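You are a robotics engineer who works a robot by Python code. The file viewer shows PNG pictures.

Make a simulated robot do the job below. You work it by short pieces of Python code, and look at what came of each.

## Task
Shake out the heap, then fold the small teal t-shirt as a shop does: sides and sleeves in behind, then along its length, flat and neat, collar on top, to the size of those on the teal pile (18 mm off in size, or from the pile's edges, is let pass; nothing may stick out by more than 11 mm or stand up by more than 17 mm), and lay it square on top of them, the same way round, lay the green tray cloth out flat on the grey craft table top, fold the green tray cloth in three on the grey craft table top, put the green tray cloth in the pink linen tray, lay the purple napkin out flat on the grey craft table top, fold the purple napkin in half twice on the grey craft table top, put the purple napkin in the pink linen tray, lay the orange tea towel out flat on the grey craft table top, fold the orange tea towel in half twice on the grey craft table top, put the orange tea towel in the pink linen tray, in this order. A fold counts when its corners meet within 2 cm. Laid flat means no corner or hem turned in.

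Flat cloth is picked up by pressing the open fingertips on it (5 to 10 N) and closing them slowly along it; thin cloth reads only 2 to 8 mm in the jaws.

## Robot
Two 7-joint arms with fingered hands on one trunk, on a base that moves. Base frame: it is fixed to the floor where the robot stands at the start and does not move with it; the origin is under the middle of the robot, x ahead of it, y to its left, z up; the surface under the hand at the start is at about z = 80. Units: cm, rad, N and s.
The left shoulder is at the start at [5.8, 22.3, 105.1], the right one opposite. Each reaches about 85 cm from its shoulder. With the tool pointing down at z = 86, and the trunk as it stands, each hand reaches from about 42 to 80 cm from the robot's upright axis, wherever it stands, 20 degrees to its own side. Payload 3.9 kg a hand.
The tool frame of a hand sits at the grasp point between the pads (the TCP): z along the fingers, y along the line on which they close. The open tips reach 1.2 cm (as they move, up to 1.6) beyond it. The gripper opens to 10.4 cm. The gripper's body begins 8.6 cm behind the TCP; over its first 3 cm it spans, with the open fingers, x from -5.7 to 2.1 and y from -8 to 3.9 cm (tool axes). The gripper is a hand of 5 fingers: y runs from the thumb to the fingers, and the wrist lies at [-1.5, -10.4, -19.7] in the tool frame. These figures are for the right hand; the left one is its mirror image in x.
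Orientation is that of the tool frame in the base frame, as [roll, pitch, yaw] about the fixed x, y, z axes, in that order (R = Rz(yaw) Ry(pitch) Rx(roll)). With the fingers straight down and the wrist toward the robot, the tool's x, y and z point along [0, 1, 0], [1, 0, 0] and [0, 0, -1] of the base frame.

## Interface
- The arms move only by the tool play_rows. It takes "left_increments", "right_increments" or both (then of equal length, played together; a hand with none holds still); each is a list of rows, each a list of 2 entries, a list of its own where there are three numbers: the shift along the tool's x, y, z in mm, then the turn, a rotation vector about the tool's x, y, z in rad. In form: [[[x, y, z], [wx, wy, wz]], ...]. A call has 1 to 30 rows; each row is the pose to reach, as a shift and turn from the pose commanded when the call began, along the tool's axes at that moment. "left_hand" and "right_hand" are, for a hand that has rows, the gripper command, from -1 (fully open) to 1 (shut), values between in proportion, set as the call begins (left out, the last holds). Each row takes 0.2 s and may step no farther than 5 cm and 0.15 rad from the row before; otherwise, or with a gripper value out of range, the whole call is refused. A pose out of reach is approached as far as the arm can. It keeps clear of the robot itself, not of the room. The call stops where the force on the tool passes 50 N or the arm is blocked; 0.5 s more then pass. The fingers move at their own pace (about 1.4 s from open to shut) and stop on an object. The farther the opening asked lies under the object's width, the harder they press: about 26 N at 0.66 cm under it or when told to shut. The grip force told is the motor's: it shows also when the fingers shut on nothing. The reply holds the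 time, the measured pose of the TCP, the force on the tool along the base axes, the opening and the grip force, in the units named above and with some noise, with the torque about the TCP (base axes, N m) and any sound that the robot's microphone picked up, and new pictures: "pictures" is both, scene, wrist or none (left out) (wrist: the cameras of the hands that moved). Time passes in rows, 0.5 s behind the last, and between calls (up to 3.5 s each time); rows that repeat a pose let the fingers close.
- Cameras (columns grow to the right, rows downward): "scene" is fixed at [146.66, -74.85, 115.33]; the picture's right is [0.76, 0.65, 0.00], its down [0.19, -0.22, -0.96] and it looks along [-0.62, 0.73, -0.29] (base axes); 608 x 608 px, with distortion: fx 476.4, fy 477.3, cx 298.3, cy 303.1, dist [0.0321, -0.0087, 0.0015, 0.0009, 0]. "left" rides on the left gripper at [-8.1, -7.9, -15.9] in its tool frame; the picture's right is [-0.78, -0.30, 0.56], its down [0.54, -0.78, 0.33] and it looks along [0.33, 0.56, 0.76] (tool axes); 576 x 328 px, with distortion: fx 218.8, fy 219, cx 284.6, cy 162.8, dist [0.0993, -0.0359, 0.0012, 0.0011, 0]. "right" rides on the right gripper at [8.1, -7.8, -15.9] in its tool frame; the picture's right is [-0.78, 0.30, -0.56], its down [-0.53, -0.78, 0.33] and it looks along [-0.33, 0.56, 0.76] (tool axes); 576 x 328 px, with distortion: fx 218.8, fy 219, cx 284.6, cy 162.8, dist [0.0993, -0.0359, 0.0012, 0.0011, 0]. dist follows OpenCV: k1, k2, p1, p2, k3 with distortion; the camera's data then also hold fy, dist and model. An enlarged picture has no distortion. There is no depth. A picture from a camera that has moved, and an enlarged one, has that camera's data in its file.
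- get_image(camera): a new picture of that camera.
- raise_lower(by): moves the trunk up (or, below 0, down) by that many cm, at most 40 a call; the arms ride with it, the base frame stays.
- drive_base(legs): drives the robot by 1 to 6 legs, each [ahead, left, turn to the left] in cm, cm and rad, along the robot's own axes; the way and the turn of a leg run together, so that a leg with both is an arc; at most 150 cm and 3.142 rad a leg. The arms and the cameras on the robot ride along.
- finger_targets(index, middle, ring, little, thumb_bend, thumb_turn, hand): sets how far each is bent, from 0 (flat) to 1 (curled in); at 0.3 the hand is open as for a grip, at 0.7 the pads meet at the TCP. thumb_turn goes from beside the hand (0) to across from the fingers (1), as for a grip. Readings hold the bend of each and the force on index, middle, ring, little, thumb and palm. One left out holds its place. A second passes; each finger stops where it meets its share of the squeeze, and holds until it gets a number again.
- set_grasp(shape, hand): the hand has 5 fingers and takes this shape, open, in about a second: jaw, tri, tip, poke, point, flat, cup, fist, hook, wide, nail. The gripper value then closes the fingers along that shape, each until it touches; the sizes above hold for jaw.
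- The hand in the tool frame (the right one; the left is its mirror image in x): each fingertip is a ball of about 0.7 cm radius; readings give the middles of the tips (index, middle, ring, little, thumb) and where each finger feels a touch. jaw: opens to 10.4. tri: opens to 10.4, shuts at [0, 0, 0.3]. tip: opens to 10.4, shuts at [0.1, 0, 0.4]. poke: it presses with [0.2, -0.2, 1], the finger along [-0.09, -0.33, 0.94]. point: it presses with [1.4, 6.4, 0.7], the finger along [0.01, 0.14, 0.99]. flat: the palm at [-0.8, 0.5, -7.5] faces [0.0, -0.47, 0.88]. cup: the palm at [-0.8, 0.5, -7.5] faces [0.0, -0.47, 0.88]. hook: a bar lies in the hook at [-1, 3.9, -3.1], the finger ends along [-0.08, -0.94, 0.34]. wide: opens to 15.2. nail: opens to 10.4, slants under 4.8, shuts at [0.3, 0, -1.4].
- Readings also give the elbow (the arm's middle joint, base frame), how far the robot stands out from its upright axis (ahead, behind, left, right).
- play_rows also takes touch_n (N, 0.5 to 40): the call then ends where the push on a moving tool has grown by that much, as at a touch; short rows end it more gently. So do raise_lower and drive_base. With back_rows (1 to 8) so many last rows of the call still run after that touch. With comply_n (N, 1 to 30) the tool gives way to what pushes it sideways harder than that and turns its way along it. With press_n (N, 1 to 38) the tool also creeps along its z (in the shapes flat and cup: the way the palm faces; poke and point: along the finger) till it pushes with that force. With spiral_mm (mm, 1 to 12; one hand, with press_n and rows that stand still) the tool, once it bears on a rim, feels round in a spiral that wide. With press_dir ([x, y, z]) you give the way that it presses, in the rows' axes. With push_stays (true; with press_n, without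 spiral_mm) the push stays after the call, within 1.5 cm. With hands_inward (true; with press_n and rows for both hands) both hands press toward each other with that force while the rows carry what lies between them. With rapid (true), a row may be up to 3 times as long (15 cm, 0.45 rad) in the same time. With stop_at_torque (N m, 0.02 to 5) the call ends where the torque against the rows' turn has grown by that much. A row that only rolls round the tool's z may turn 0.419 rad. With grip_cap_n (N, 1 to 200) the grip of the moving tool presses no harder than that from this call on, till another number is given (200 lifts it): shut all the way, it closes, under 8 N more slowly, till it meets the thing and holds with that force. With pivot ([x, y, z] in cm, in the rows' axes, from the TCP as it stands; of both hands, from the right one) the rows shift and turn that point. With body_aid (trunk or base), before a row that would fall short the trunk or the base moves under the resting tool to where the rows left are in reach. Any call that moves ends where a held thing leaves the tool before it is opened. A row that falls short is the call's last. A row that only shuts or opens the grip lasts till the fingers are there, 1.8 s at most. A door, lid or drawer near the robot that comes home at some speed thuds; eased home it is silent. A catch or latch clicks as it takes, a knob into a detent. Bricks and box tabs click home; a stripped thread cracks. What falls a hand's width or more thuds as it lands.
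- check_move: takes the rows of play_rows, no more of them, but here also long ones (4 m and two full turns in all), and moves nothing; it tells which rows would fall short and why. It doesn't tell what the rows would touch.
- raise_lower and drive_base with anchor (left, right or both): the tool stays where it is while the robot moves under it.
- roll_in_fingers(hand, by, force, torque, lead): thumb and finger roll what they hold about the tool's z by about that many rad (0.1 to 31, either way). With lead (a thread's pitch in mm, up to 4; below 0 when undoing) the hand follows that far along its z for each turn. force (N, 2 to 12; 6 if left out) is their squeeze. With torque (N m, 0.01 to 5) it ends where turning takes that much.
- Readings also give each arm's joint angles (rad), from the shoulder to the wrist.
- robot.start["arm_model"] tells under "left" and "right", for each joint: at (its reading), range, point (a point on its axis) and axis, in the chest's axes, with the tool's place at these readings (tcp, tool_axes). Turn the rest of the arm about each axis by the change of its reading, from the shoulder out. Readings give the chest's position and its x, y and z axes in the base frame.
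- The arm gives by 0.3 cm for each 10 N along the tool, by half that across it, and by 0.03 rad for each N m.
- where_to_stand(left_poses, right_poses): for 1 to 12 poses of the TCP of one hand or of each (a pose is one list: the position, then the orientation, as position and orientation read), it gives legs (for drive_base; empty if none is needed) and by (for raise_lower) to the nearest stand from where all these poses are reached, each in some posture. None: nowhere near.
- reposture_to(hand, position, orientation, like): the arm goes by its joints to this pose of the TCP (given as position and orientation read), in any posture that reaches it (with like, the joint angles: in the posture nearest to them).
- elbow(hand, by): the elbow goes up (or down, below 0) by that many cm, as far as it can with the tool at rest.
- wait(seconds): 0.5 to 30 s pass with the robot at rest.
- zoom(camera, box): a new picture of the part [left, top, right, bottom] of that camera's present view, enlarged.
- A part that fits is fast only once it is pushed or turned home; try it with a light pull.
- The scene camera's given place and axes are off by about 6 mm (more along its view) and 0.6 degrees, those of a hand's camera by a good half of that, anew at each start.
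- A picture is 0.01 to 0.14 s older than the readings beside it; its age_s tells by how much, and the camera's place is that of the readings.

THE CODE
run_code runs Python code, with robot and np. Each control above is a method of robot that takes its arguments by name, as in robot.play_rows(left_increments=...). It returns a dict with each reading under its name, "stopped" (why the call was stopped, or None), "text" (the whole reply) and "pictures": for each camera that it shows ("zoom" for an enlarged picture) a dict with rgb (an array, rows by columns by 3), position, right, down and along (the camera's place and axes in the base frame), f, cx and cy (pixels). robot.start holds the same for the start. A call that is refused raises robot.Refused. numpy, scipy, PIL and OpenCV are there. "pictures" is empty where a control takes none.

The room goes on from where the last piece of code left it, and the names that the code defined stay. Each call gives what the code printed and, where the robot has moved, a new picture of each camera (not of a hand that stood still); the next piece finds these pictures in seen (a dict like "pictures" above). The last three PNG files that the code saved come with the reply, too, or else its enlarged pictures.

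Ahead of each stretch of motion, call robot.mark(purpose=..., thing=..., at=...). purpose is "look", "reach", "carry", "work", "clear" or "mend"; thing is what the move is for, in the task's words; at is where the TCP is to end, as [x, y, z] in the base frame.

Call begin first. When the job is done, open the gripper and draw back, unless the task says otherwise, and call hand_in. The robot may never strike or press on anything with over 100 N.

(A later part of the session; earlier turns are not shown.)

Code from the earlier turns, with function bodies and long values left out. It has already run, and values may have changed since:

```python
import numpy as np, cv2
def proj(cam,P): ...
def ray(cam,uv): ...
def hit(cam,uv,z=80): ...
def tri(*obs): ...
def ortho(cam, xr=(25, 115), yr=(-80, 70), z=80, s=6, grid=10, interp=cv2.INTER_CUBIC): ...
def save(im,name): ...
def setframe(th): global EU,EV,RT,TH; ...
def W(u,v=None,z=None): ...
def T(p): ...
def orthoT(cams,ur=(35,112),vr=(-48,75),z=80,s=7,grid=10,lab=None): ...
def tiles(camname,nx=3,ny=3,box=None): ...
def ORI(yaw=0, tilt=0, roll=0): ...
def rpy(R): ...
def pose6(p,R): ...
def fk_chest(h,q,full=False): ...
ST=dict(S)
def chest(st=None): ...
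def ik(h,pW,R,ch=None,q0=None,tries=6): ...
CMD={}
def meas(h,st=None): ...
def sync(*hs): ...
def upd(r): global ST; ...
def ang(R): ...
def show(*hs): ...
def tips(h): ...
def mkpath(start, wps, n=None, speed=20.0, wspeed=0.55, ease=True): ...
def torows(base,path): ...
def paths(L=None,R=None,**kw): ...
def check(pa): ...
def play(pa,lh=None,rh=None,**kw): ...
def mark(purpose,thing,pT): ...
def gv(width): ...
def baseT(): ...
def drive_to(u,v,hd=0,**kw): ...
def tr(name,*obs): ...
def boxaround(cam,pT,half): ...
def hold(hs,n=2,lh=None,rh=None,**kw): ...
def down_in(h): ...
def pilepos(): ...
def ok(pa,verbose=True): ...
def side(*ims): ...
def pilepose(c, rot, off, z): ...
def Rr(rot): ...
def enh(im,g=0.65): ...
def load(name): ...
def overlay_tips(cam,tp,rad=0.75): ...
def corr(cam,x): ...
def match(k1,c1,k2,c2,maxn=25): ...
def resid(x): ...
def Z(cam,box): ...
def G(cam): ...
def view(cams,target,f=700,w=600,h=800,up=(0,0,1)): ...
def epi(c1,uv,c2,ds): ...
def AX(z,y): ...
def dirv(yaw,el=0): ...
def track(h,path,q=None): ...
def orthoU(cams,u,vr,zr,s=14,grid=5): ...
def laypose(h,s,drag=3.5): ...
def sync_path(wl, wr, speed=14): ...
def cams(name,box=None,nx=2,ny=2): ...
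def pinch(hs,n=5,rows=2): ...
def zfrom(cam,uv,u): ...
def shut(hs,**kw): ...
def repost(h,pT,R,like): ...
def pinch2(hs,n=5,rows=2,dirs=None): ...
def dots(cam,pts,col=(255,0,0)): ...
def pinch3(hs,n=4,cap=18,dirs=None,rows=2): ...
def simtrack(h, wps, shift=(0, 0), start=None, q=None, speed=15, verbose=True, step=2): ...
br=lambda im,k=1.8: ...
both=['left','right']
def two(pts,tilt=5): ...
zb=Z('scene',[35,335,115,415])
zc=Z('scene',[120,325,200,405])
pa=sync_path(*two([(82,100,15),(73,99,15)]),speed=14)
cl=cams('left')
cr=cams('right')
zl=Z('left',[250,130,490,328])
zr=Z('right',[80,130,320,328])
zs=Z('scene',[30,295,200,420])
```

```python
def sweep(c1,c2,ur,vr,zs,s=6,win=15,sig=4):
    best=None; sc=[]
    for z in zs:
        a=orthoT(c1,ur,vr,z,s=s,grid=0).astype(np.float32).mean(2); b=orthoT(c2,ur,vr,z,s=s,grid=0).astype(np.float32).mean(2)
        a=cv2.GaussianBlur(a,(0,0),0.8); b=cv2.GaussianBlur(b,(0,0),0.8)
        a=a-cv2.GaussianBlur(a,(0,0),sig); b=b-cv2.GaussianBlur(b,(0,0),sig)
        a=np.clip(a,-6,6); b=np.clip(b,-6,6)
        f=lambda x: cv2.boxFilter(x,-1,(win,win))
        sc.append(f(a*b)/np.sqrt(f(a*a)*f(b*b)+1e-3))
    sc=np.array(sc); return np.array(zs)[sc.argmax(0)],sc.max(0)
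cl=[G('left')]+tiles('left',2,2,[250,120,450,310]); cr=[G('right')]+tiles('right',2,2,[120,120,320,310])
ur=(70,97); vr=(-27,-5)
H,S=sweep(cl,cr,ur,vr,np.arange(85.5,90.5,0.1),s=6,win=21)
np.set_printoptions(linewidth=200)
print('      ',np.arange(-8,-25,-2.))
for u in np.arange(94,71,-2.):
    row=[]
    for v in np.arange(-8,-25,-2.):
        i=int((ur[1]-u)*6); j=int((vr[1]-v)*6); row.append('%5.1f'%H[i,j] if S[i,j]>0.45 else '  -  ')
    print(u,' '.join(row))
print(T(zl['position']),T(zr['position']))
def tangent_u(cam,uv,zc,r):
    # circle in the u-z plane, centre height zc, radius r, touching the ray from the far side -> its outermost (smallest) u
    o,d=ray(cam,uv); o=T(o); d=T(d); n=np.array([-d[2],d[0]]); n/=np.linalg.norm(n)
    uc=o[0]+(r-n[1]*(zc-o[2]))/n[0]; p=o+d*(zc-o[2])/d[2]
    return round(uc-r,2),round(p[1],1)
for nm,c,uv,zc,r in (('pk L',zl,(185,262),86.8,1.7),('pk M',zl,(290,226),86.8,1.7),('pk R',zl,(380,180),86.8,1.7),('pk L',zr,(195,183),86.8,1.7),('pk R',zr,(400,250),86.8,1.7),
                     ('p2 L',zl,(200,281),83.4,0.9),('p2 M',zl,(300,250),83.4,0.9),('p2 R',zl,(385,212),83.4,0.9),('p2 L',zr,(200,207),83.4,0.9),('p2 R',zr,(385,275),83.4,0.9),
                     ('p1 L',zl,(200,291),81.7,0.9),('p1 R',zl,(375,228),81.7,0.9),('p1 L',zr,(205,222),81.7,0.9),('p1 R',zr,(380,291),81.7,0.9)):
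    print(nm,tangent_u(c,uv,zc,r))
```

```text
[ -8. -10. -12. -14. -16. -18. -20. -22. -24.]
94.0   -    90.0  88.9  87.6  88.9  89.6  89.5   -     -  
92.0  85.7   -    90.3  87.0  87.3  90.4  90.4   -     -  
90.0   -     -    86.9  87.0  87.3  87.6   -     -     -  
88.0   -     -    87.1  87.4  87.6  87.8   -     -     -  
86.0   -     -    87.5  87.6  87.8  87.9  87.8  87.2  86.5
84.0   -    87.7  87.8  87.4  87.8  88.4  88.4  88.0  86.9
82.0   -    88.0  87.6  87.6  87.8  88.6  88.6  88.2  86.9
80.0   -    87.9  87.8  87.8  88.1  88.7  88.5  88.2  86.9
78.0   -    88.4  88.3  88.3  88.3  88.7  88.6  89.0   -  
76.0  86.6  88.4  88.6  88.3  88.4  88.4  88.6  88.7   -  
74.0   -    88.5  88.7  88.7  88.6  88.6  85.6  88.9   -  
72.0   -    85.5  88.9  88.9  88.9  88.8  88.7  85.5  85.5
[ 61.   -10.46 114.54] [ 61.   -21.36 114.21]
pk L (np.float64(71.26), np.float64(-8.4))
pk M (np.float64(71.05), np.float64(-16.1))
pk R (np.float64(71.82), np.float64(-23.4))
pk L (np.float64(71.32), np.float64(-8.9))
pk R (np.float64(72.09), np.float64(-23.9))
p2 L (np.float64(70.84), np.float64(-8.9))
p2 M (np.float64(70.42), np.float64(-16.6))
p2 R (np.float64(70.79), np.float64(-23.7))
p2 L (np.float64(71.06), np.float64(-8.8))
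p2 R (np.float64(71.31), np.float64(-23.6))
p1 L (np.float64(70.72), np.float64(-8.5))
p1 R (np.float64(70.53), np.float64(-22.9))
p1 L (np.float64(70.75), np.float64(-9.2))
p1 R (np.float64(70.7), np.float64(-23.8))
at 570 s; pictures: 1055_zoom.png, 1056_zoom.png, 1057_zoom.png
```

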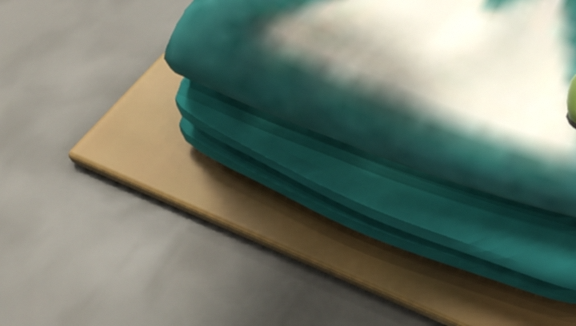

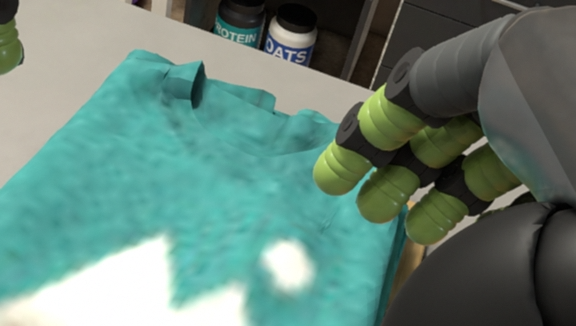

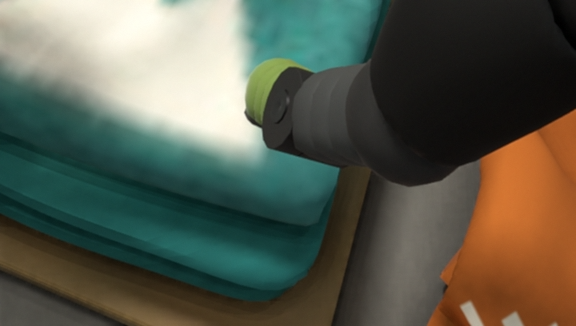

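```python
ref_s=Z('scene',[30,295,200,420])
mark('mend','small teal t-shirt, slide it nearer on the pile',[79,-16,88.9])
vc=-15.9; hw=6.0
pa=sync_path(*two([(80,94,23),(81.2,89.5,25)]),speed=9)
if ok(pa): play(pa,lh=gv(8),rh=gv(8))
dn=[0,-0.44,0.9]
for i in range(4):
    hold(both,2,press_n=2.5,press_dir=dn)
    if all(ST[h+'_wrist_force'][2]>1.3 for h in both): break
show(); print(tips('left')[[0,2,4]],tips('right')[[0,2,4]])
s1=Z('scene',[30,295,200,420])
pL=T(CMD['left'][0]); pR=T(CMD['right'][0])
play(paths(L=[(pL+[-1.1,0,0],CMD['left'][1])],R=[(pR+[-1.1,0,0],CMD['right'][1])],speed=2),press_n=2.5,press_dir=dn)
show()
s2=Z('scene',[30,295,200,420])
save(s1['rgb'],'a.png'); save(s2['rgb'],'b.png')
save(np.stack([s1['rgb'][...,1],s2['rgb'][...,1],s2['rgb'][...,1]],-1),'c.png')
```

```text
OK
L T [ 81.18 -10.23  88.92] ytr [  0.2  24.9 -25.3] F [0.7 0.5 1.4] w 8.12 gf 0.1 ff [0.0, 0.1, 0.1, 0.1, 0.0, 0.1] q [ 1.34  0.46 -1.04  1.4   0.6  -0.77  1.02]
R T [ 81.1  -21.58  88.84] ytr [ 0.1 24.8 25. ] F [ 1.6 -0.6  1.8] w 8.17 gf 0.1 ff [0.1, 0.0, 0.0, 0.0, 0.0, 0.0] q [ 1.36  0.46 -1.09  1.39  0.6  -0.76  1.05]
  t 575.5 stopped None
[[ 85.45 -10.93  90.8 ]
 [ 85.98  -7.71  89.84]
 [ 76.88 -10.33  86.67]] [[ 85.38 -20.85  90.7 ]
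 [ 85.91 -24.03  89.8 ]
 [ 76.85 -21.48  86.56]]
L T [ 80.2  -10.23  88.78] ytr [  0.3  24.9 -25.3] F [ 1.3 -0.1  1.6] w 8.09 gf 0.1 ff [0.0, 0.0, 0.0, 0.0, 0.0, 0.0] q [ 1.32  0.48 -1.03  1.45  0.57 -0.8   1.05]
R T [ 80.04 -21.57  88.77] ytr [ 0.1 24.8 25. ] F [ 1.8 -0.6  1.9] w 8.13 gf 0.1 ff [0.0, 0.0, 0.0, 0.0, 0.0, 0.0] q [ 1.35  0.48 -1.08  1.45  0.57 -0.78  1.08]
  t 576.8 stopped None
at 577 s; pictures: scene, right, left, a.png, b.png, c.png
```

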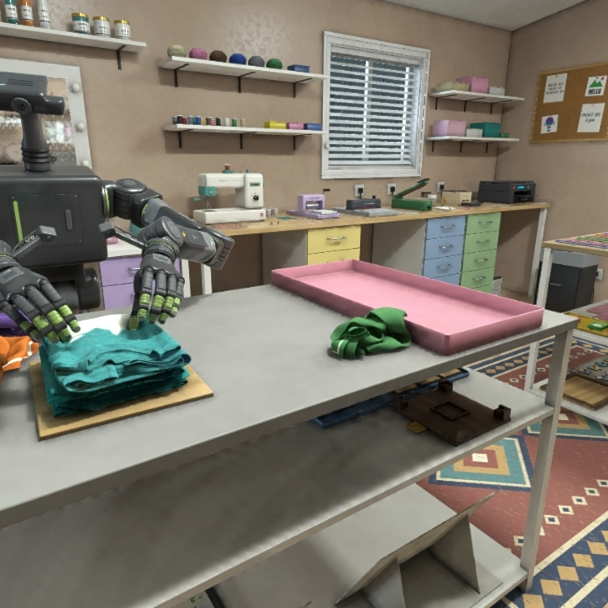

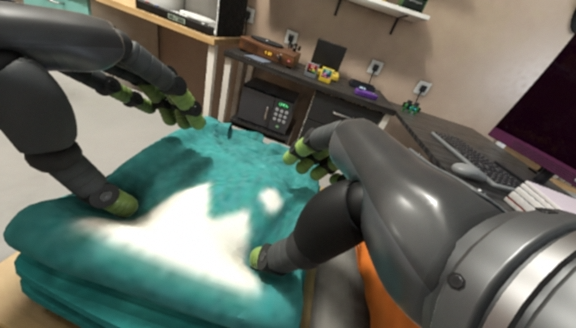

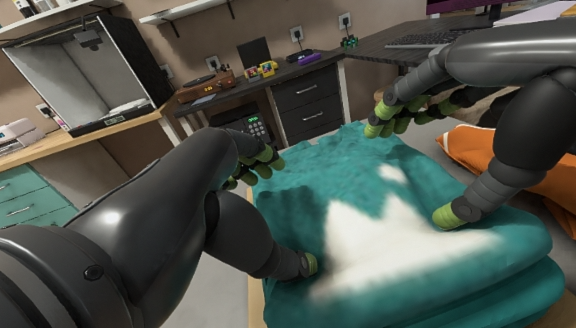

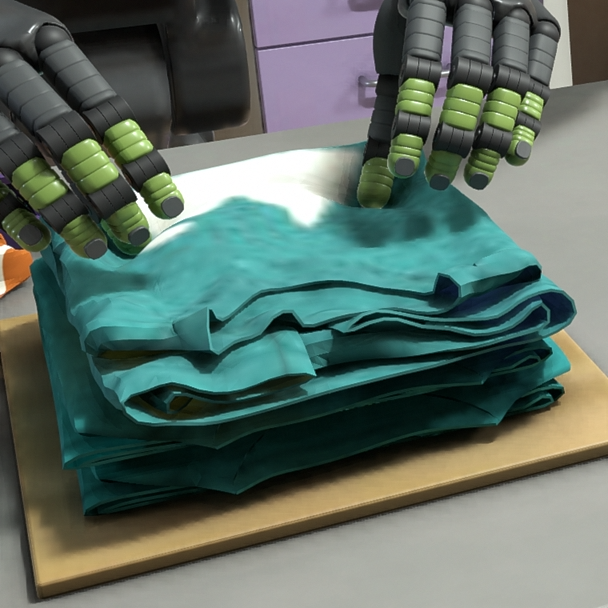

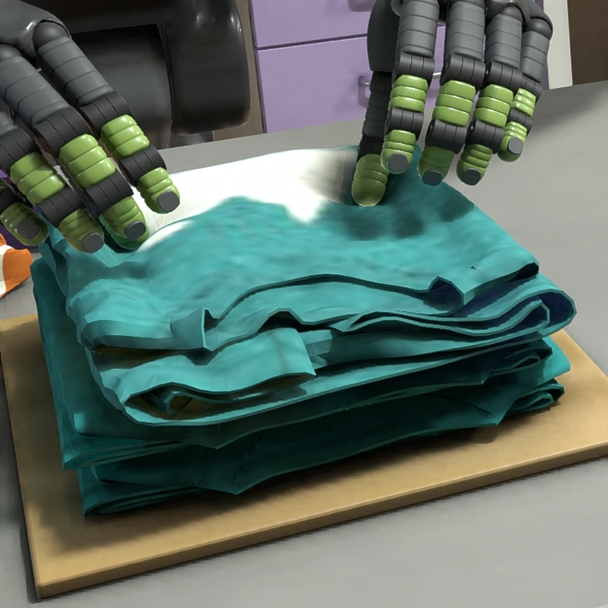

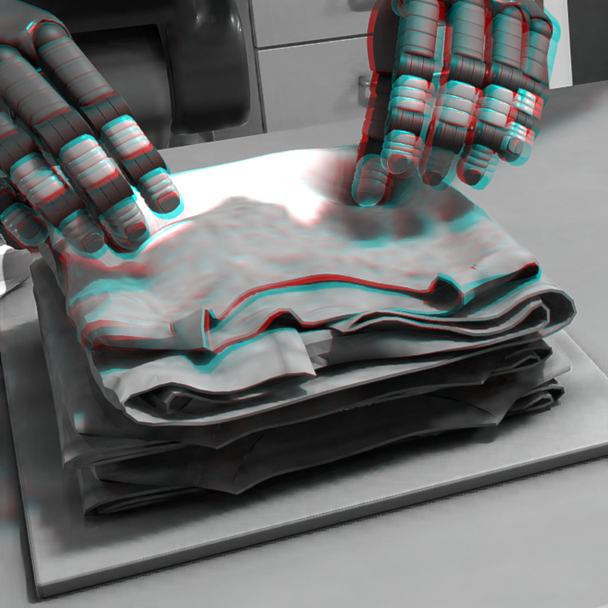

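```python
mark('mend','small teal t-shirt, pinch the fold',[72.2,-16,88.2])
vc=-15.9; hw=5.7
pa=sync_path(*two([(79.8,92.5,26),(73.5,93,36),(72.2,91,40),(72.2,88.2,40)]),speed=8)
if ok(pa): play(pa,lh=gv(5.2),rh=gv(5.2))
show(); print(tips('left')[[0,2,4]],tips('right')[[0,2,4]])
s3=Z('scene',[30,295,200,420]); save(s3['rgb'],'a.png')
zl=Z('left',[250,100,520,328]); zr=Z('right',[50,100,320,328])
save(np.vstack([br(zl['rgb'],1.2),br(zr['rgb'],1.2)]),'b.png')
```

```text
OK
L T [ 72.26 -10.13  88.17] ytr [ -0.2  40.2 -24.9] F [-0.3 -0.7  0.6] w 5.21 gf 0.0 ff [0.0, 0.1, 0.0, 0.0, 0.0, 0.0] q [ 1.02  0.6  -0.95  1.87  0.03 -0.79  1.29]
R T [ 72.06 -21.47  87.93] ytr [ 0.1 40.3 25.1] F [-0.  -0.5 -0.6] w 5.09 gf 0.0 ff [0.1, 0.0, 0.1, 0.1, 0.0, 0.1] q [ 1.06  0.6  -1.01  1.86  0.01 -0.79  1.36]
  t 579.7 stopped None
[[ 74.85 -10.86  90.17]
 [ 75.6   -7.5   89.5 ]
 [ 69.81 -10.31  85.79]] [[ 74.66 -20.8   89.92]
 [ 75.28 -23.95  89.17]
 [ 69.58 -21.38  85.42]]
at 580 s; pictures: scene, right, left, a.png, b.png
```

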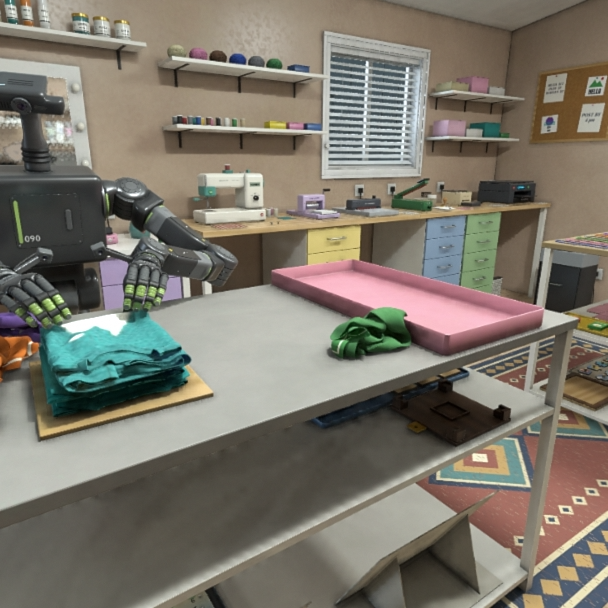

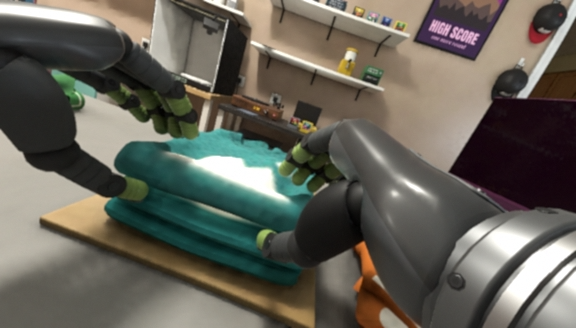

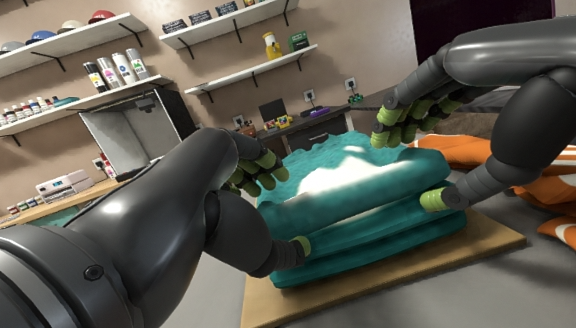

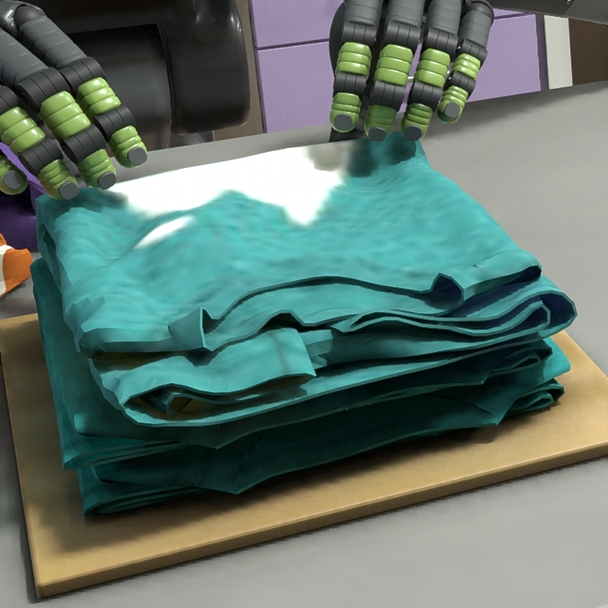

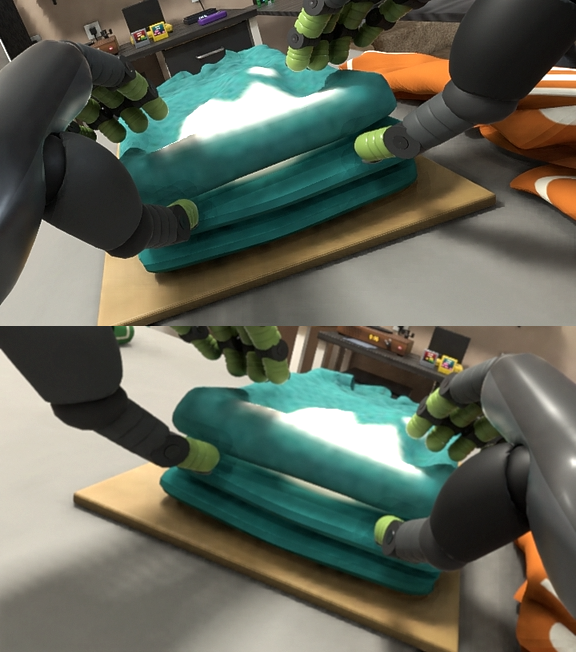

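```python
play(paths(L=[([72.7,vc+hw,88.4],ORI(0,40,-25))],R=[([73.0,vc-hw,88.65],ORI(0,40,25))],speed=3))
show()
shut(both,grip_cap_n=12)
s4=Z('scene',[30,285,200,420])
pa=sync_path([([72.2,vc+hw,90.5],ORI(0,42,-25)),([70.7,vc+hw,91.2],ORI(0,45,-25))],[([72.5,vc-hw,90.7],ORI(0,42,25)),([70.8,vc-hw,91.4],ORI(0,45,25))],speed=3)
if ok(pa): play(pa)
show()
s5=Z('scene',[30,285,200,420])
save(s5['rgb'],'a.png'); save(np.stack([s4['rgb'][...,1],s5['rgb'][...,1],s5['rgb'][...,1]],-1),'c.png')
zl=Z('left',[250,100,520,328]); zr=Z('right',[50,100,320,328])
save(np.vstack([br(zl['rgb'],1.2),br(zr['rgb'],1.2)]),'b.png')
```

```text
L T [ 72.67 -10.03  88.51] ytr [ -0.1  40.2 -25. ] F [-0.  -0.5  0.4] w 5.21 gf 0.0 ff [0.0, 0.0, 0.0, 0.0, 0.0, 0.0] q [ 1.03  0.6  -0.95  1.86  0.05 -0.78  1.28]
R T [ 73.14 -21.62  88.53] ytr [ 0.3 40.2 24.9] F [0.7 0.  0.5] w 5.09 gf 0.1 ff [0.0, 0.1, 0.0, 0.1, 0.0, 0.1] q [ 1.08  0.6  -1.01  1.83  0.04 -0.78  1.34]
  t 580.5 stopped None
L T [ 72.69 -10.06  88.53] ytr [ -0.3  40.2 -24.9] F [-0.1  0.3  0. ] w 0.0 gf 11.9 ff [0.0, 0.1, 0.0, 0.1, 0.0, 0.0] q [ 1.03  0.6  -0.95  1.85  0.05 -0.78  1.28]
R T [ 73.13 -21.61  88.54] ytr [ 0.2 40.2 24.9] F [ 0.3 -0.6  0.3] w 0.0 gf 12.3 ff [0.0, 0.0, 0.0, 0.0, 0.0, 0.0] q [ 1.08  0.6  -1.01  1.83  0.04 -0.78  1.34]
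  t 583.2 stopped None
OK
L T [ 70.65 -10.3   91.21] ytr [ -0.4  45.1 -24.6] F [-0.1 -0.6  0.1] w 0.0 gf 11.7 ff [0.0, 0.0, 0.0, 0.0, 0.1, 0.0] q [ 1.    0.62 -0.93  1.96 -0.04 -0.82  1.31]
R T [ 70.79 -21.45  91.48] ytr [-0.2 45.3 25.2] F [0.6 0.4 0. ] w 0.0 gf 11.8 ff [0.0, 0.0, 0.0, 0.0, 0.1, 0.0] q [ 1.04  0.61 -0.97  1.95 -0.06 -0.83  1.36]
  t 585.6 stopped None
at 586 s; pictures: scene, right, left, a.png, c.png, b.png
```

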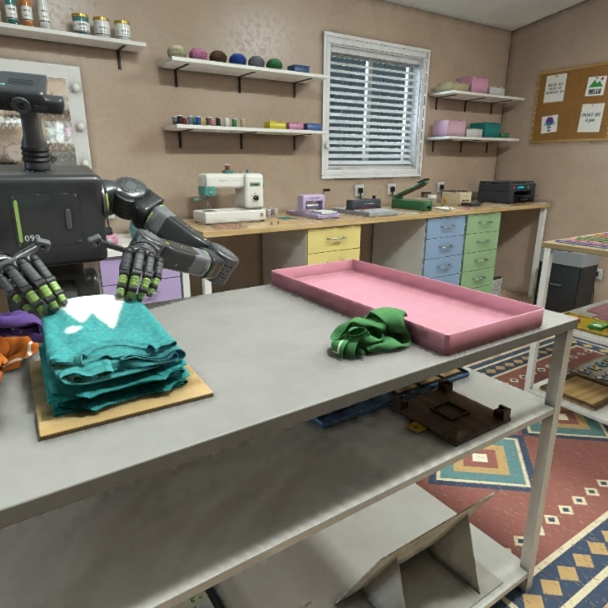

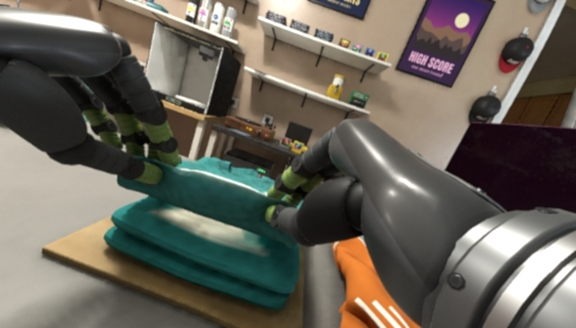

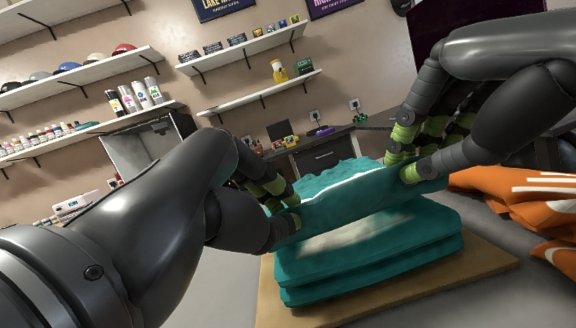

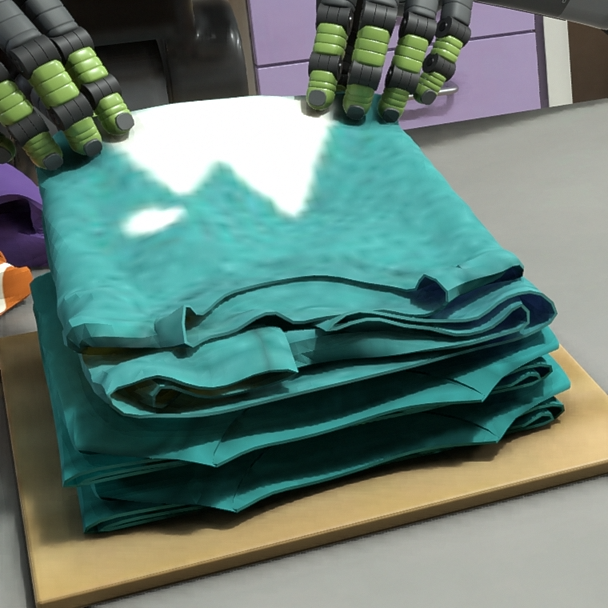

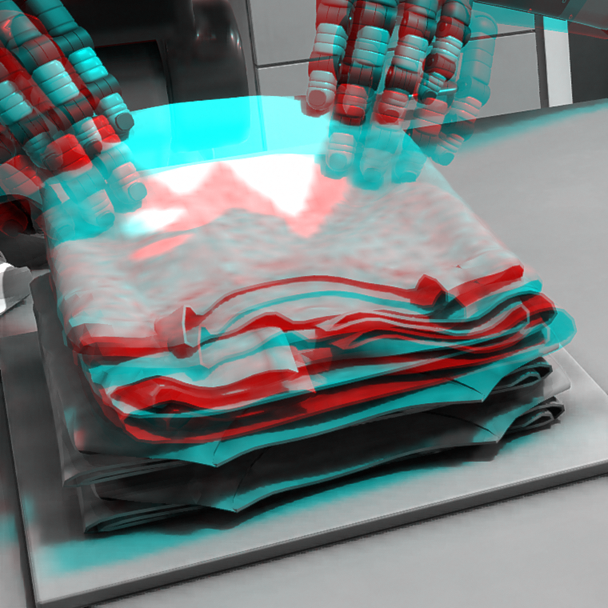

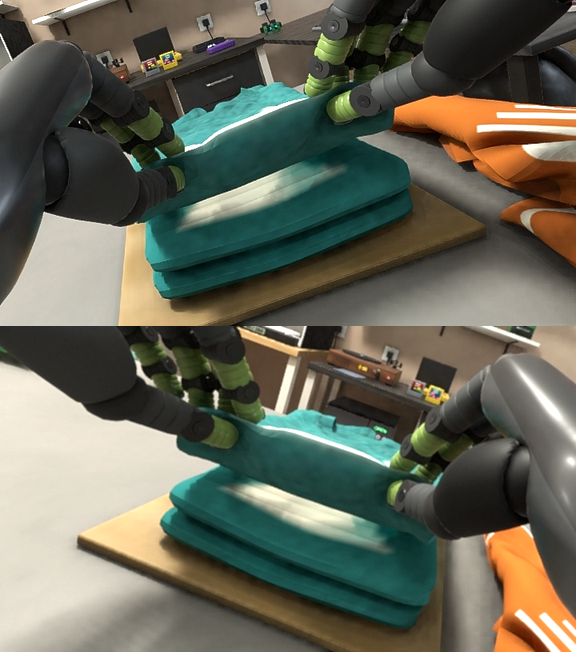

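```python
def flow(c0,c1,uv,z,w=22,rng=45):
    a=c0['rgb'].astype(np.float32).mean(2); b=c1['rgb'].astype(np.float32).mean(2); x,y=uv
    t=a[y-w:y+w,x-w:x+w]; y0=max(0,y-w-rng); x0=max(0,x-w-rng); s=b[y0:y+w+rng,x0:x+w+rng]
    r=cv2.matchTemplate(s,t,cv2.TM_CCOEFF_NORMED); _,m,_,l=cv2.minMaxLoc(r)
    q=(x0+l[0]+w,y0+l[1]+w); return np.round(T(hit(c0,uv,z)),1),np.round(T(hit(c1,q,z)),1),q,round(m,2)
print(s4['rgb'].shape, s4['cx'],s4['cy'],s4['f'])
for nm,uv,z in (('L hem',(555,330),86.4),('R hem',(150,418),86.3),('R flap inner',(305,385),86.5),('L neck',(447,308),88),('R neck',(203,345),88.2),('L shoulder',(530,288),87.6),('R shoulder',(95,360),87.6)):
    print(nm,*flow(s4,s5,uv,z))
```

```text
(608, 608, 3) 962.1 126.7 1721.7
L hem [95.7 -7.6 86.4] [93.4 -7.7 86.4] (535, 313) 0.92
R hem [ 95.4 -23.3  86.3] [ 92.7 -23.4  86.3] (137, 393) 0.98
R flap inner [ 95.9 -17.8  86.5] [ 93.6 -18.   86.5] (288, 365) 0.97
L neck [ 94.7 -11.8  88. ] [ 92.6 -11.9  88. ] (429, 292) 0.99
R neck [ 93.9 -21.   88.2] [ 91.5 -21.1  88.2] (188, 325) 0.93
L shoulder [93.5 -7.8 87.6] [91.3 -8.  87.6] (511, 273) 0.97
R shoulder [ 91.7 -24.6  87.6] [ 89.5 -24.7  87.6] (84, 341) 0.98
at 586 s; pictures: none, as the robot has not moved
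```

```python
pa=sync_path([([70.1,vc+hw,87.8],ORI(0,45,-25))],[([70.2,vc-hw,87.9],ORI(0,45,25))],speed=4)
if ok(pa): play(pa)
hold(both,1,lh=gv(4.5),rh=gv(4.5))
mark('mend','small teal t-shirt, roll the collar half forward',[92,-16,88.2])
pa=sync_path(*two([(68.5,90.5,44),(72,94.5,40),(85,94,35),(88.5,91,35),(88.5,88.7,35)]),speed=11)
if ok(pa): play(pa)
hold(both,1,lh=gv(3.5),rh=gv(3.5))
show(); print(tips('left')[[0,2,4]],tips('right')[[0,2,4]])
s6=Z('scene',[30,285,200,420]); save(s6['rgb'],'a.png')
```

```text
OK
OK
L T [ 88.6  -10.15  88.84] ytr [ -0.1  35.  -24.9] F [ 0.4  0.1 -0.7] w 3.56 gf 0.1 ff [0.0, 0.0, 0.0, 0.0, 0.0, 0.0] q [ 1.37  0.32 -1.05  1.03  0.52 -0.44  0.91]
R T [ 88.59 -21.58  88.65] ytr [ 0. 35. 25.] F [-1.6 -0.9  0.4] w 3.51 gf 0.1 ff [0.1, 0.0, 0.0, 0.0, 0.0, 0.1] q [ 1.39  0.31 -1.1   1.03  0.49 -0.44  0.98]
  t 593.8 stopped None
[[ 90.49 -10.91  90.04]
 [ 91.02  -7.7   89.18]
 [ 86.85 -10.23  87.44]] [[ 90.47 -20.81  89.87]
 [ 91.04 -24.04  89.1 ]
 [ 86.81 -21.42  87.1 ]]
at 594 s; pictures: scene, right, left, a.png
```

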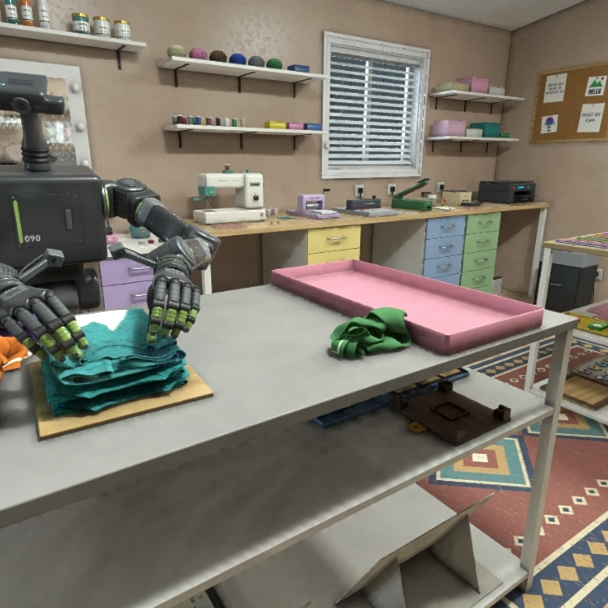

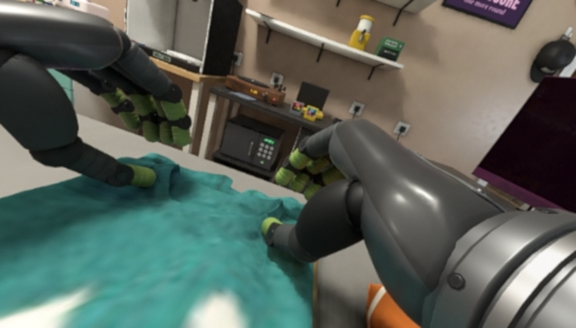

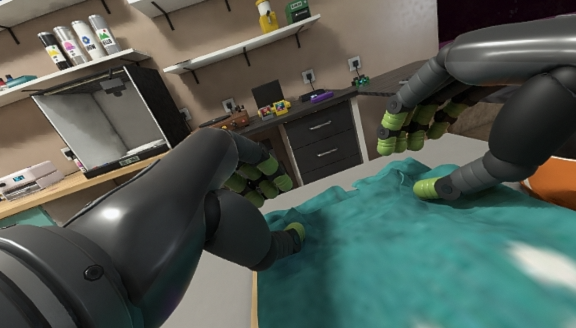

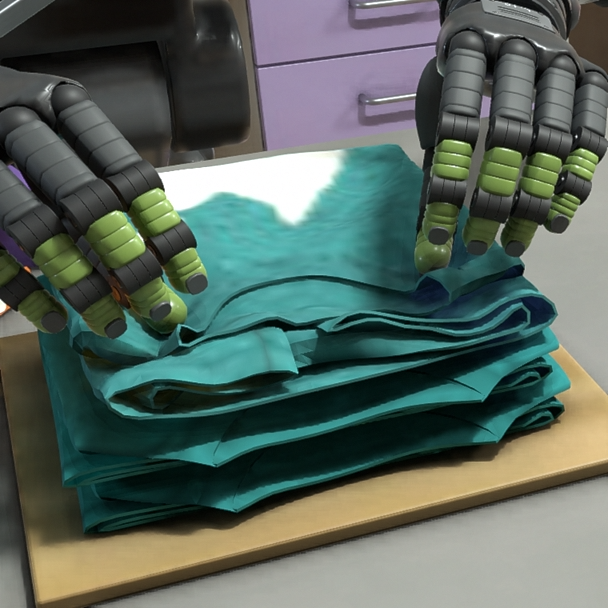

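```python
dn=[0,-0.59,0.8]
play(paths(L=[([88.5,vc+hw,88.05],ORI(0,35,-25))],R=[([88.5,vc-hw,88.25],ORI(0,35,25))],speed=3))
show()
pL=T(CMD['left'][0]); pR=T(CMD['right'][0])
play(paths(L=[(pL+[2.6,0,0],CMD['left'][1])],R=[(pR+[2.8,0,0],CMD['right'][1])],speed=2.5),press_n=1.6,press_dir=dn)
show(); print(tips('left')[4],tips('right')[4])
s7=Z('scene',[30,285,200,420]); save(s7['rgb'],'a.png')
for nm,uv,z in (('L hem',(535,313),86.4),('R hem',(137,393),86.3),('R flap inner',(288,365),86.5),('front neck',(310,280),87.5),('pile neck',(215,462),83.7)):
    print(nm,*flow(s6,s7,uv,z))
```

```text
L T [ 88.59 -10.19  88.26] ytr [ -0.2  35.1 -25.1] F [0.8 0.9 1.5] w 3.26 gf 0.1 ff [0.1, 0.0, 0.1, 0.0, 0.1, 0.1] q [ 1.35  0.32 -1.05  1.03  0.51 -0.43  0.92]
R T [ 88.53 -21.63  88.29] ytr [ 0. 35. 25.] F [0.2 0.3 0.6] w 3.44 gf 0.0 ff [0.0, 0.1, 0.1, 0.1, 0.1, 0.0] q [ 1.38  0.31 -1.1   1.02  0.49 -0.43  0.98]
  t 594.7 stopped None
L T [ 91.06 -10.26  88.17] ytr [ -0.3  34.9 -24.9] F [-1.1 -0.   1.4] w 3.46 gf 0.0 ff [0.1, 0.0, 0.0, 0.0, 0.0, 0.1] q [ 1.43  0.24 -1.12  0.82  0.68 -0.33  0.8 ]
R T [ 91.35 -21.49  88.19] ytr [-0.  35.  24.9] F [-0.2  0.2  1.8] w 3.51 gf 0.0 ff [0.1, 0.0, 0.1, 0.0, 0.0, 0.1] q [ 1.46  0.23 -1.18  0.79  0.68 -0.31  0.86]
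  t 596.6 stopped None
[ 89.02 -10.38  86.48] [ 89.34 -21.4   86.45]
L hem [93.4 -7.7 86.4] [93.9 -7.8 86.4] (536, 317) 0.8
R hem [ 92.7 -23.4  86.3] [ 95.8 -22.3  86.3] (181, 416) 0.72
R flap inner [ 93.6 -18.   86.5] [ 94.2 -17.8  86.5] (295, 370) 0.81
front neck [ 87.2 -15.6  87.5] [ 89.5 -16.9  87.5] (289, 303) 0.77
pile neck [ 94.9 -21.3  83.7] [ 95.1 -21.2  83.7] (218, 463) 0.87
at 597 s; pictures: scene, right, left, a.png
```

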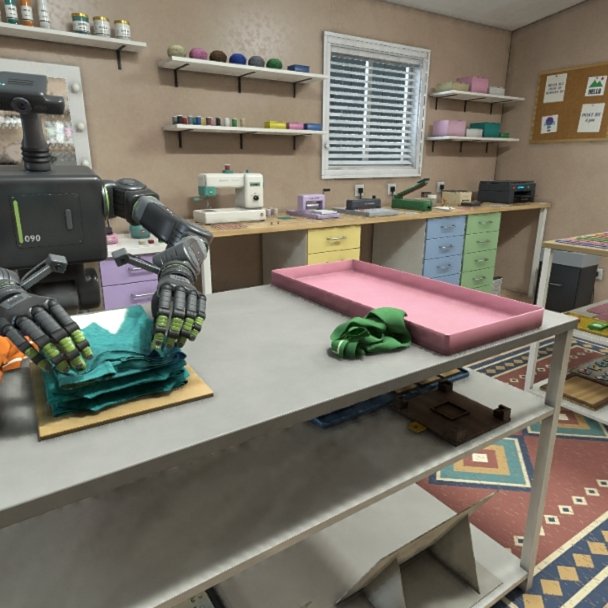

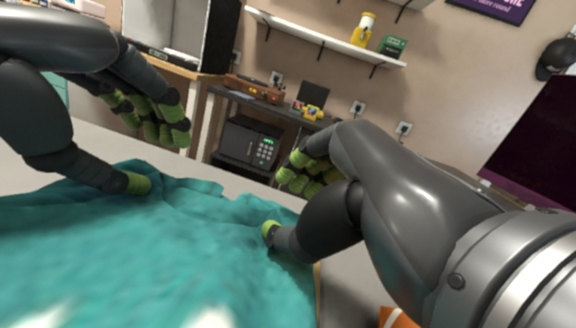

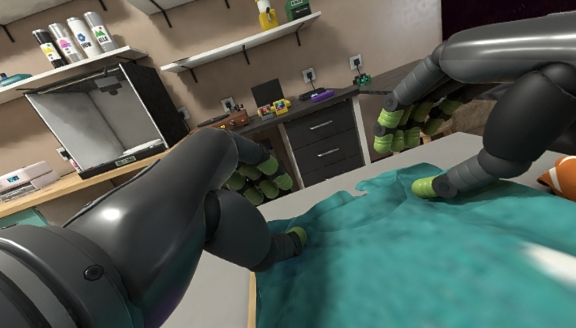

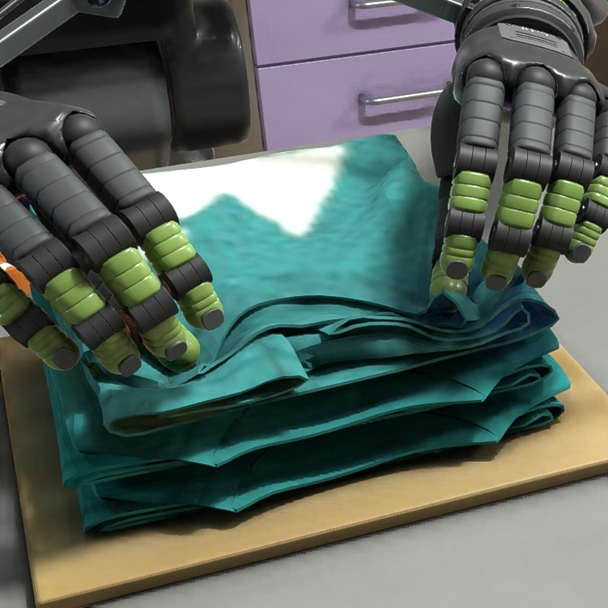

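```python
pa=sync_path(*two([(90.5,91.5,33),(86,99,15)]),speed=9)
if ok(pa): play(pa)
show()
cl=[G('left')]+tiles('left',2,2,[250,150,500,328]); cr=[G('right')]+tiles('right',2,2,[70,150,320,328])
save(side(orthoT(cr,(70,100),(-30,-2),87.5,s=19,grid=5),orthoT(cl,(70,100),(-30,-2),87.5,s=19,grid=5)),'a.png')
zb=Z('scene',[35,335,115,415]); zc=Z('scene',[120,325,200,405]); save(side(zb['rgb'],zc['rgb']),'b.png')
s8=Z('scene',[30,285,200,420]); save(s8['rgb'],'c.png')
```

```text
OK
L T [ 86.11 -10.2   98.97] ytr [  0.   15.4 -25.1] F [-0.2 -0.6 -0.4] w 3.3 gf 0.1 ff [0.0, 0.1, 0.0, 0.0, 0.0, 0.0] q [ 1.69  0.29 -1.1   0.94  1.06 -0.91  0.71]
R T [ 85.99 -21.6   98.83] ytr [-0.  15.1 25.3] F [-0.8 -0.4 -0.4] w 3.58 gf 0.0 ff [0.0, 0.0, 0.0, 0.1, 0.1, 0.0] q [ 1.72  0.29 -1.18  0.93  1.12 -0.88  0.74]
  t 599.1 stopped None
at 599 s; pictures: scene, right, left, a.png, b.png, c.png
```

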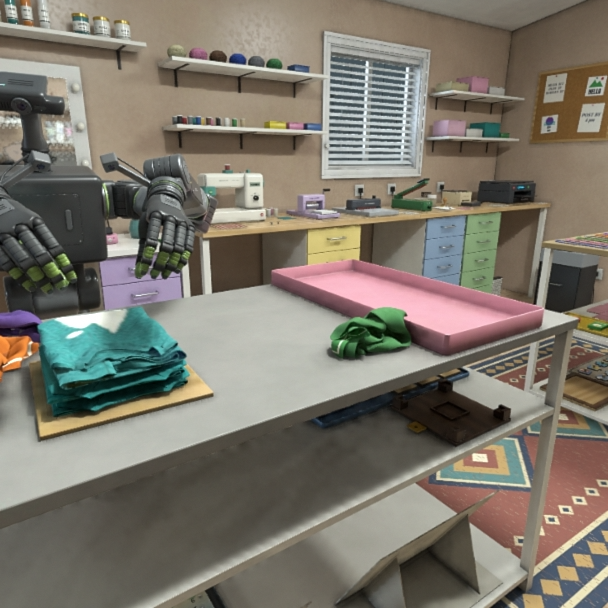

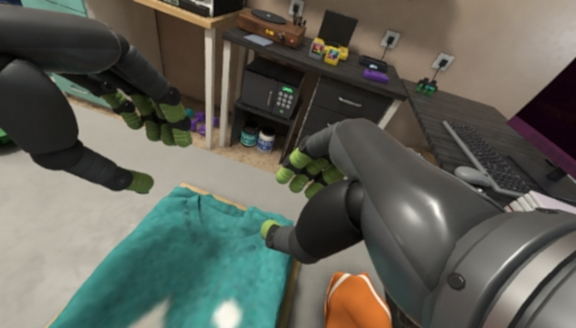

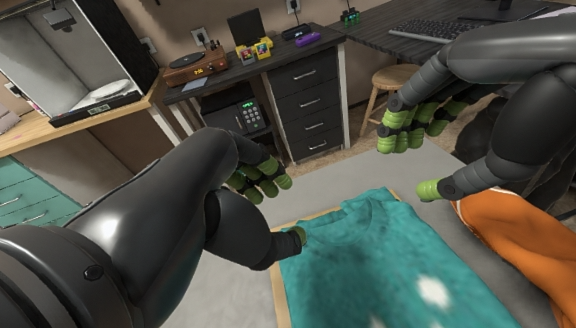

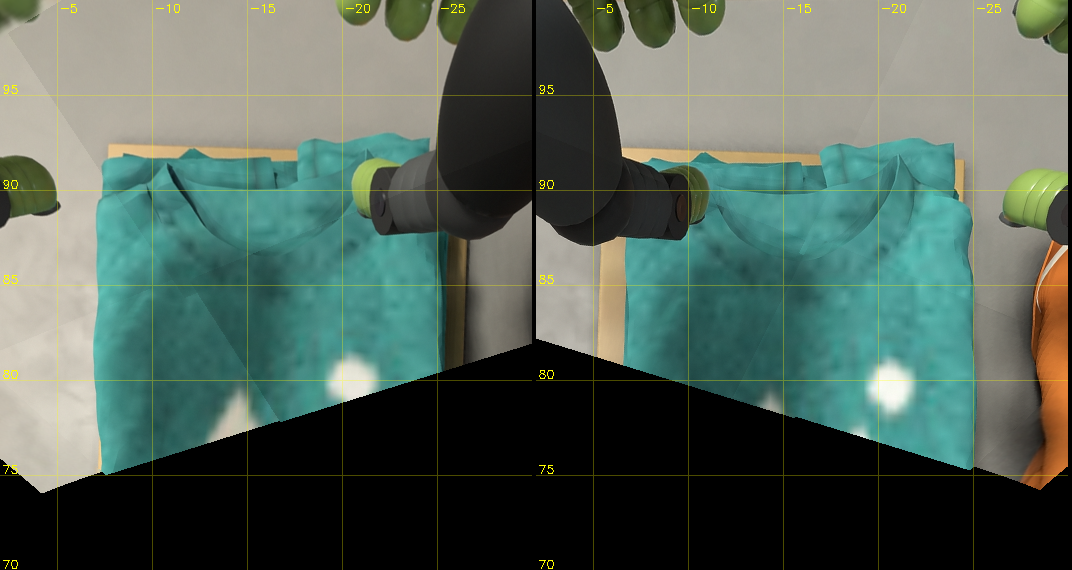

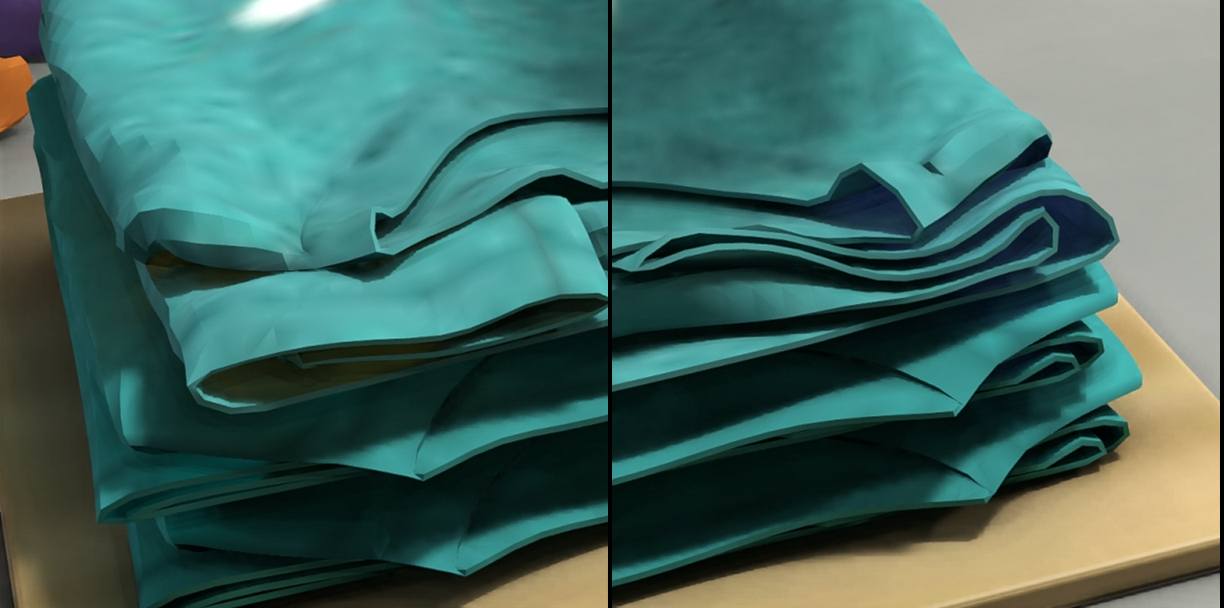

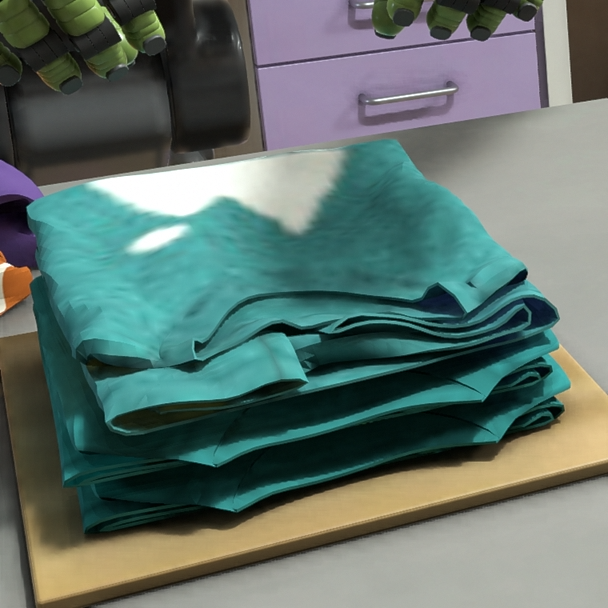

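```python
for tl_ in (0,10,15,20):
    Lp=[pose6(np.array([u,-9.6,87.5]),ORI(0,tl_,-25)) for u in (90.3,93.3)]; Rp=[pose6(np.array([u,-22.3,87.5]),ORI(0,tl_,25)) for u in (90.3,93.3)]
    r=robot.where_to_stand(left_poses=Lp,right_poses=Rp); print(tl_,r['text'][:300])
zl=Z('left',[270,175,450,275]); zr=Z('right',[140,170,320,270])
save(np.vstack([br(zl['rgb'],1.3),br(zr['rgb'],1.3)]),'a.png')
```

```text
0 legs: None
by: None
10 legs: None
by: None
15 legs: None
by: None
20 legs: []
by: -10.0
at 599 s; pictures: scene, a.png
```

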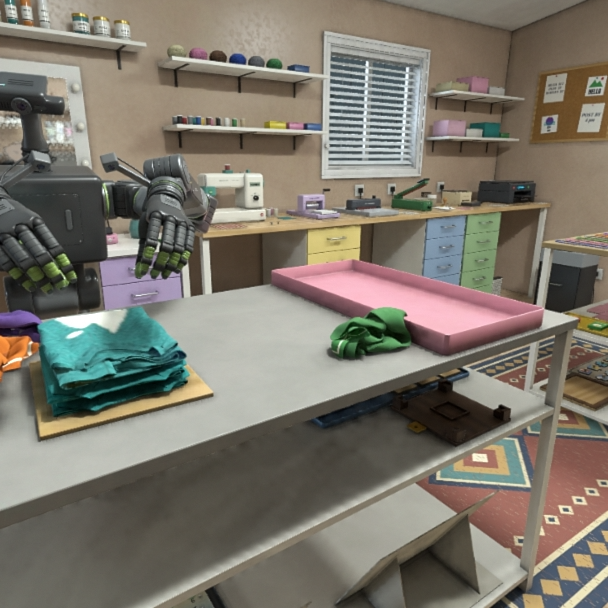

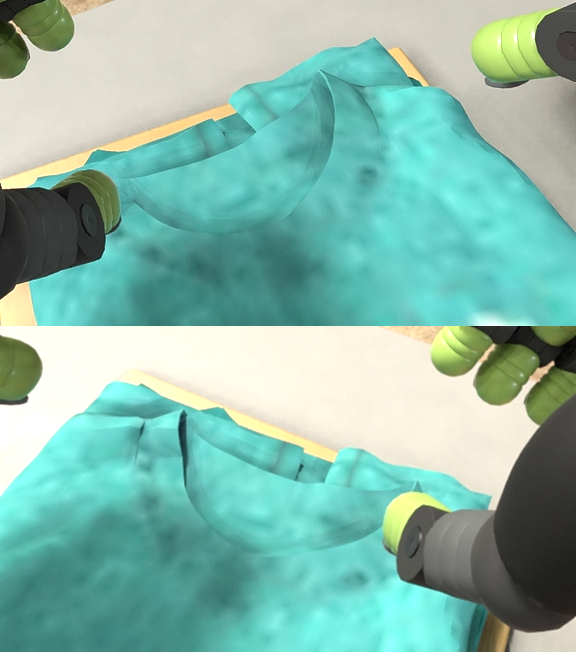

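```python
tr('R neck',(zl,(321,70)),(zr,(415,155)),(zb,(376,210)))
tr('L neck',(zr,(184,85)),(zc,(250,166)))
tr('L neck low',(zr,(184,85)),(zc,(308,230)))
tr('R sh edge',(zl,(372,87)),(zb,(290,265)))
tr('R sh corner',(zl,(450,92)),(zb,(130,225)))
tr('L sh edge',(zr,(143,93)),(zc,(318,165)))
tr('L sh corner',(zr,(82,88)),(zc,(435,135)))
tr('R hem',(zl,(374,38)),(zb,(195,385)))
tr('L hem',(zr,(110,57)),(zc,(500,230)))
mark('mend','small teal t-shirt, shoulder seams',[89.4,-16,87.3])
upd(robot.set_grasp(shape='tip',hand='left')); upd(robot.set_grasp(shape='tip',hand='right'))
b=baseT(); drive_to(10.3,b[1])
vc=-15.9; hw=6.6
pa=sync_path(*two([(89.4,90.5,10)]),speed=9)
if ok(pa): play(pa,lh=gv(3),rh=gv(3))
show(); tl=tips('left'); tr_=tips('right'); print(tl[[0,4]],tr_[[0,4]])
cl=[G('left')]+tiles('left',2,1,[250,130,500,300]); cr=[G('right')]+tiles('right',2,1,[70,130,320,300])
save(side(orthoT(cr,(80,100),(-30,-2),87.3,s=19,grid=5),orthoT(cl,(80,100),(-30,-2),87.3,s=19,grid=5)),'a.png')
s8=Z('scene',[30,285,200,420]); save(dots(s8,[tl[0]-[0,0,3],tl[4]-[0,0,3],tr_[0]-[0,0,3],tr_[4]-[0,0,3]]),'c.png')
```

```text
R neck [ 91.86 -21.1   87.66] [0.12 0.16 0.09]
L neck [ 91.17 -11.04  87.75] [0.08 0.08]
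L neck low [ 92.09 -10.36  86.43] [0.07 0.07]
R sh edge [ 90.79 -22.67  86.56] [0.19 0.19]
R sh corner [ 88.94 -24.99  87.23] [0.09 0.09]
L sh edge [90.48 -9.51 87.19] [0.03 0.03]
L sh corner [89.87 -6.96 87.01] [0.15 0.15]
R hem [ 93.63 -24.66  85.77] [0.09 0.09]
L hem [92.56 -6.47 85.76] [0.02 0.02]
base [ 10.15 -16.1   -0.12] None
OK
L T [89.41 -9.19 90.55] ytr [  0.1  10.  -24.9] F [ 0.2 -0.1  0.4] w 2.84 gf 0.1 ff [0.1, 0.1, 0.0, 0.0, 0.0, 0.0] q [ 1.59  0.23 -1.07  0.77  1.1  -0.85  0.58]
R T [ 89.24 -22.4   90.36] ytr [-0.4 10.2 25.1] F [-0.7 -0.  -1.2] w 3.19 gf 0.0 ff [0.0, 0.1, 0.0, 0.0, 0.0, 0.0] q [ 1.61  0.25 -1.16  0.79  1.15 -0.82  0.63]
  t 604.9 stopped None
[[91.72 -9.34 90.57]
 [87.13 -9.3  89.91]] [[ 91.49 -22.25  90.39]
 [ 87.08 -22.34  89.8 ]]
at 605 s; pictures: scene, right, left, a.png, c.png
```

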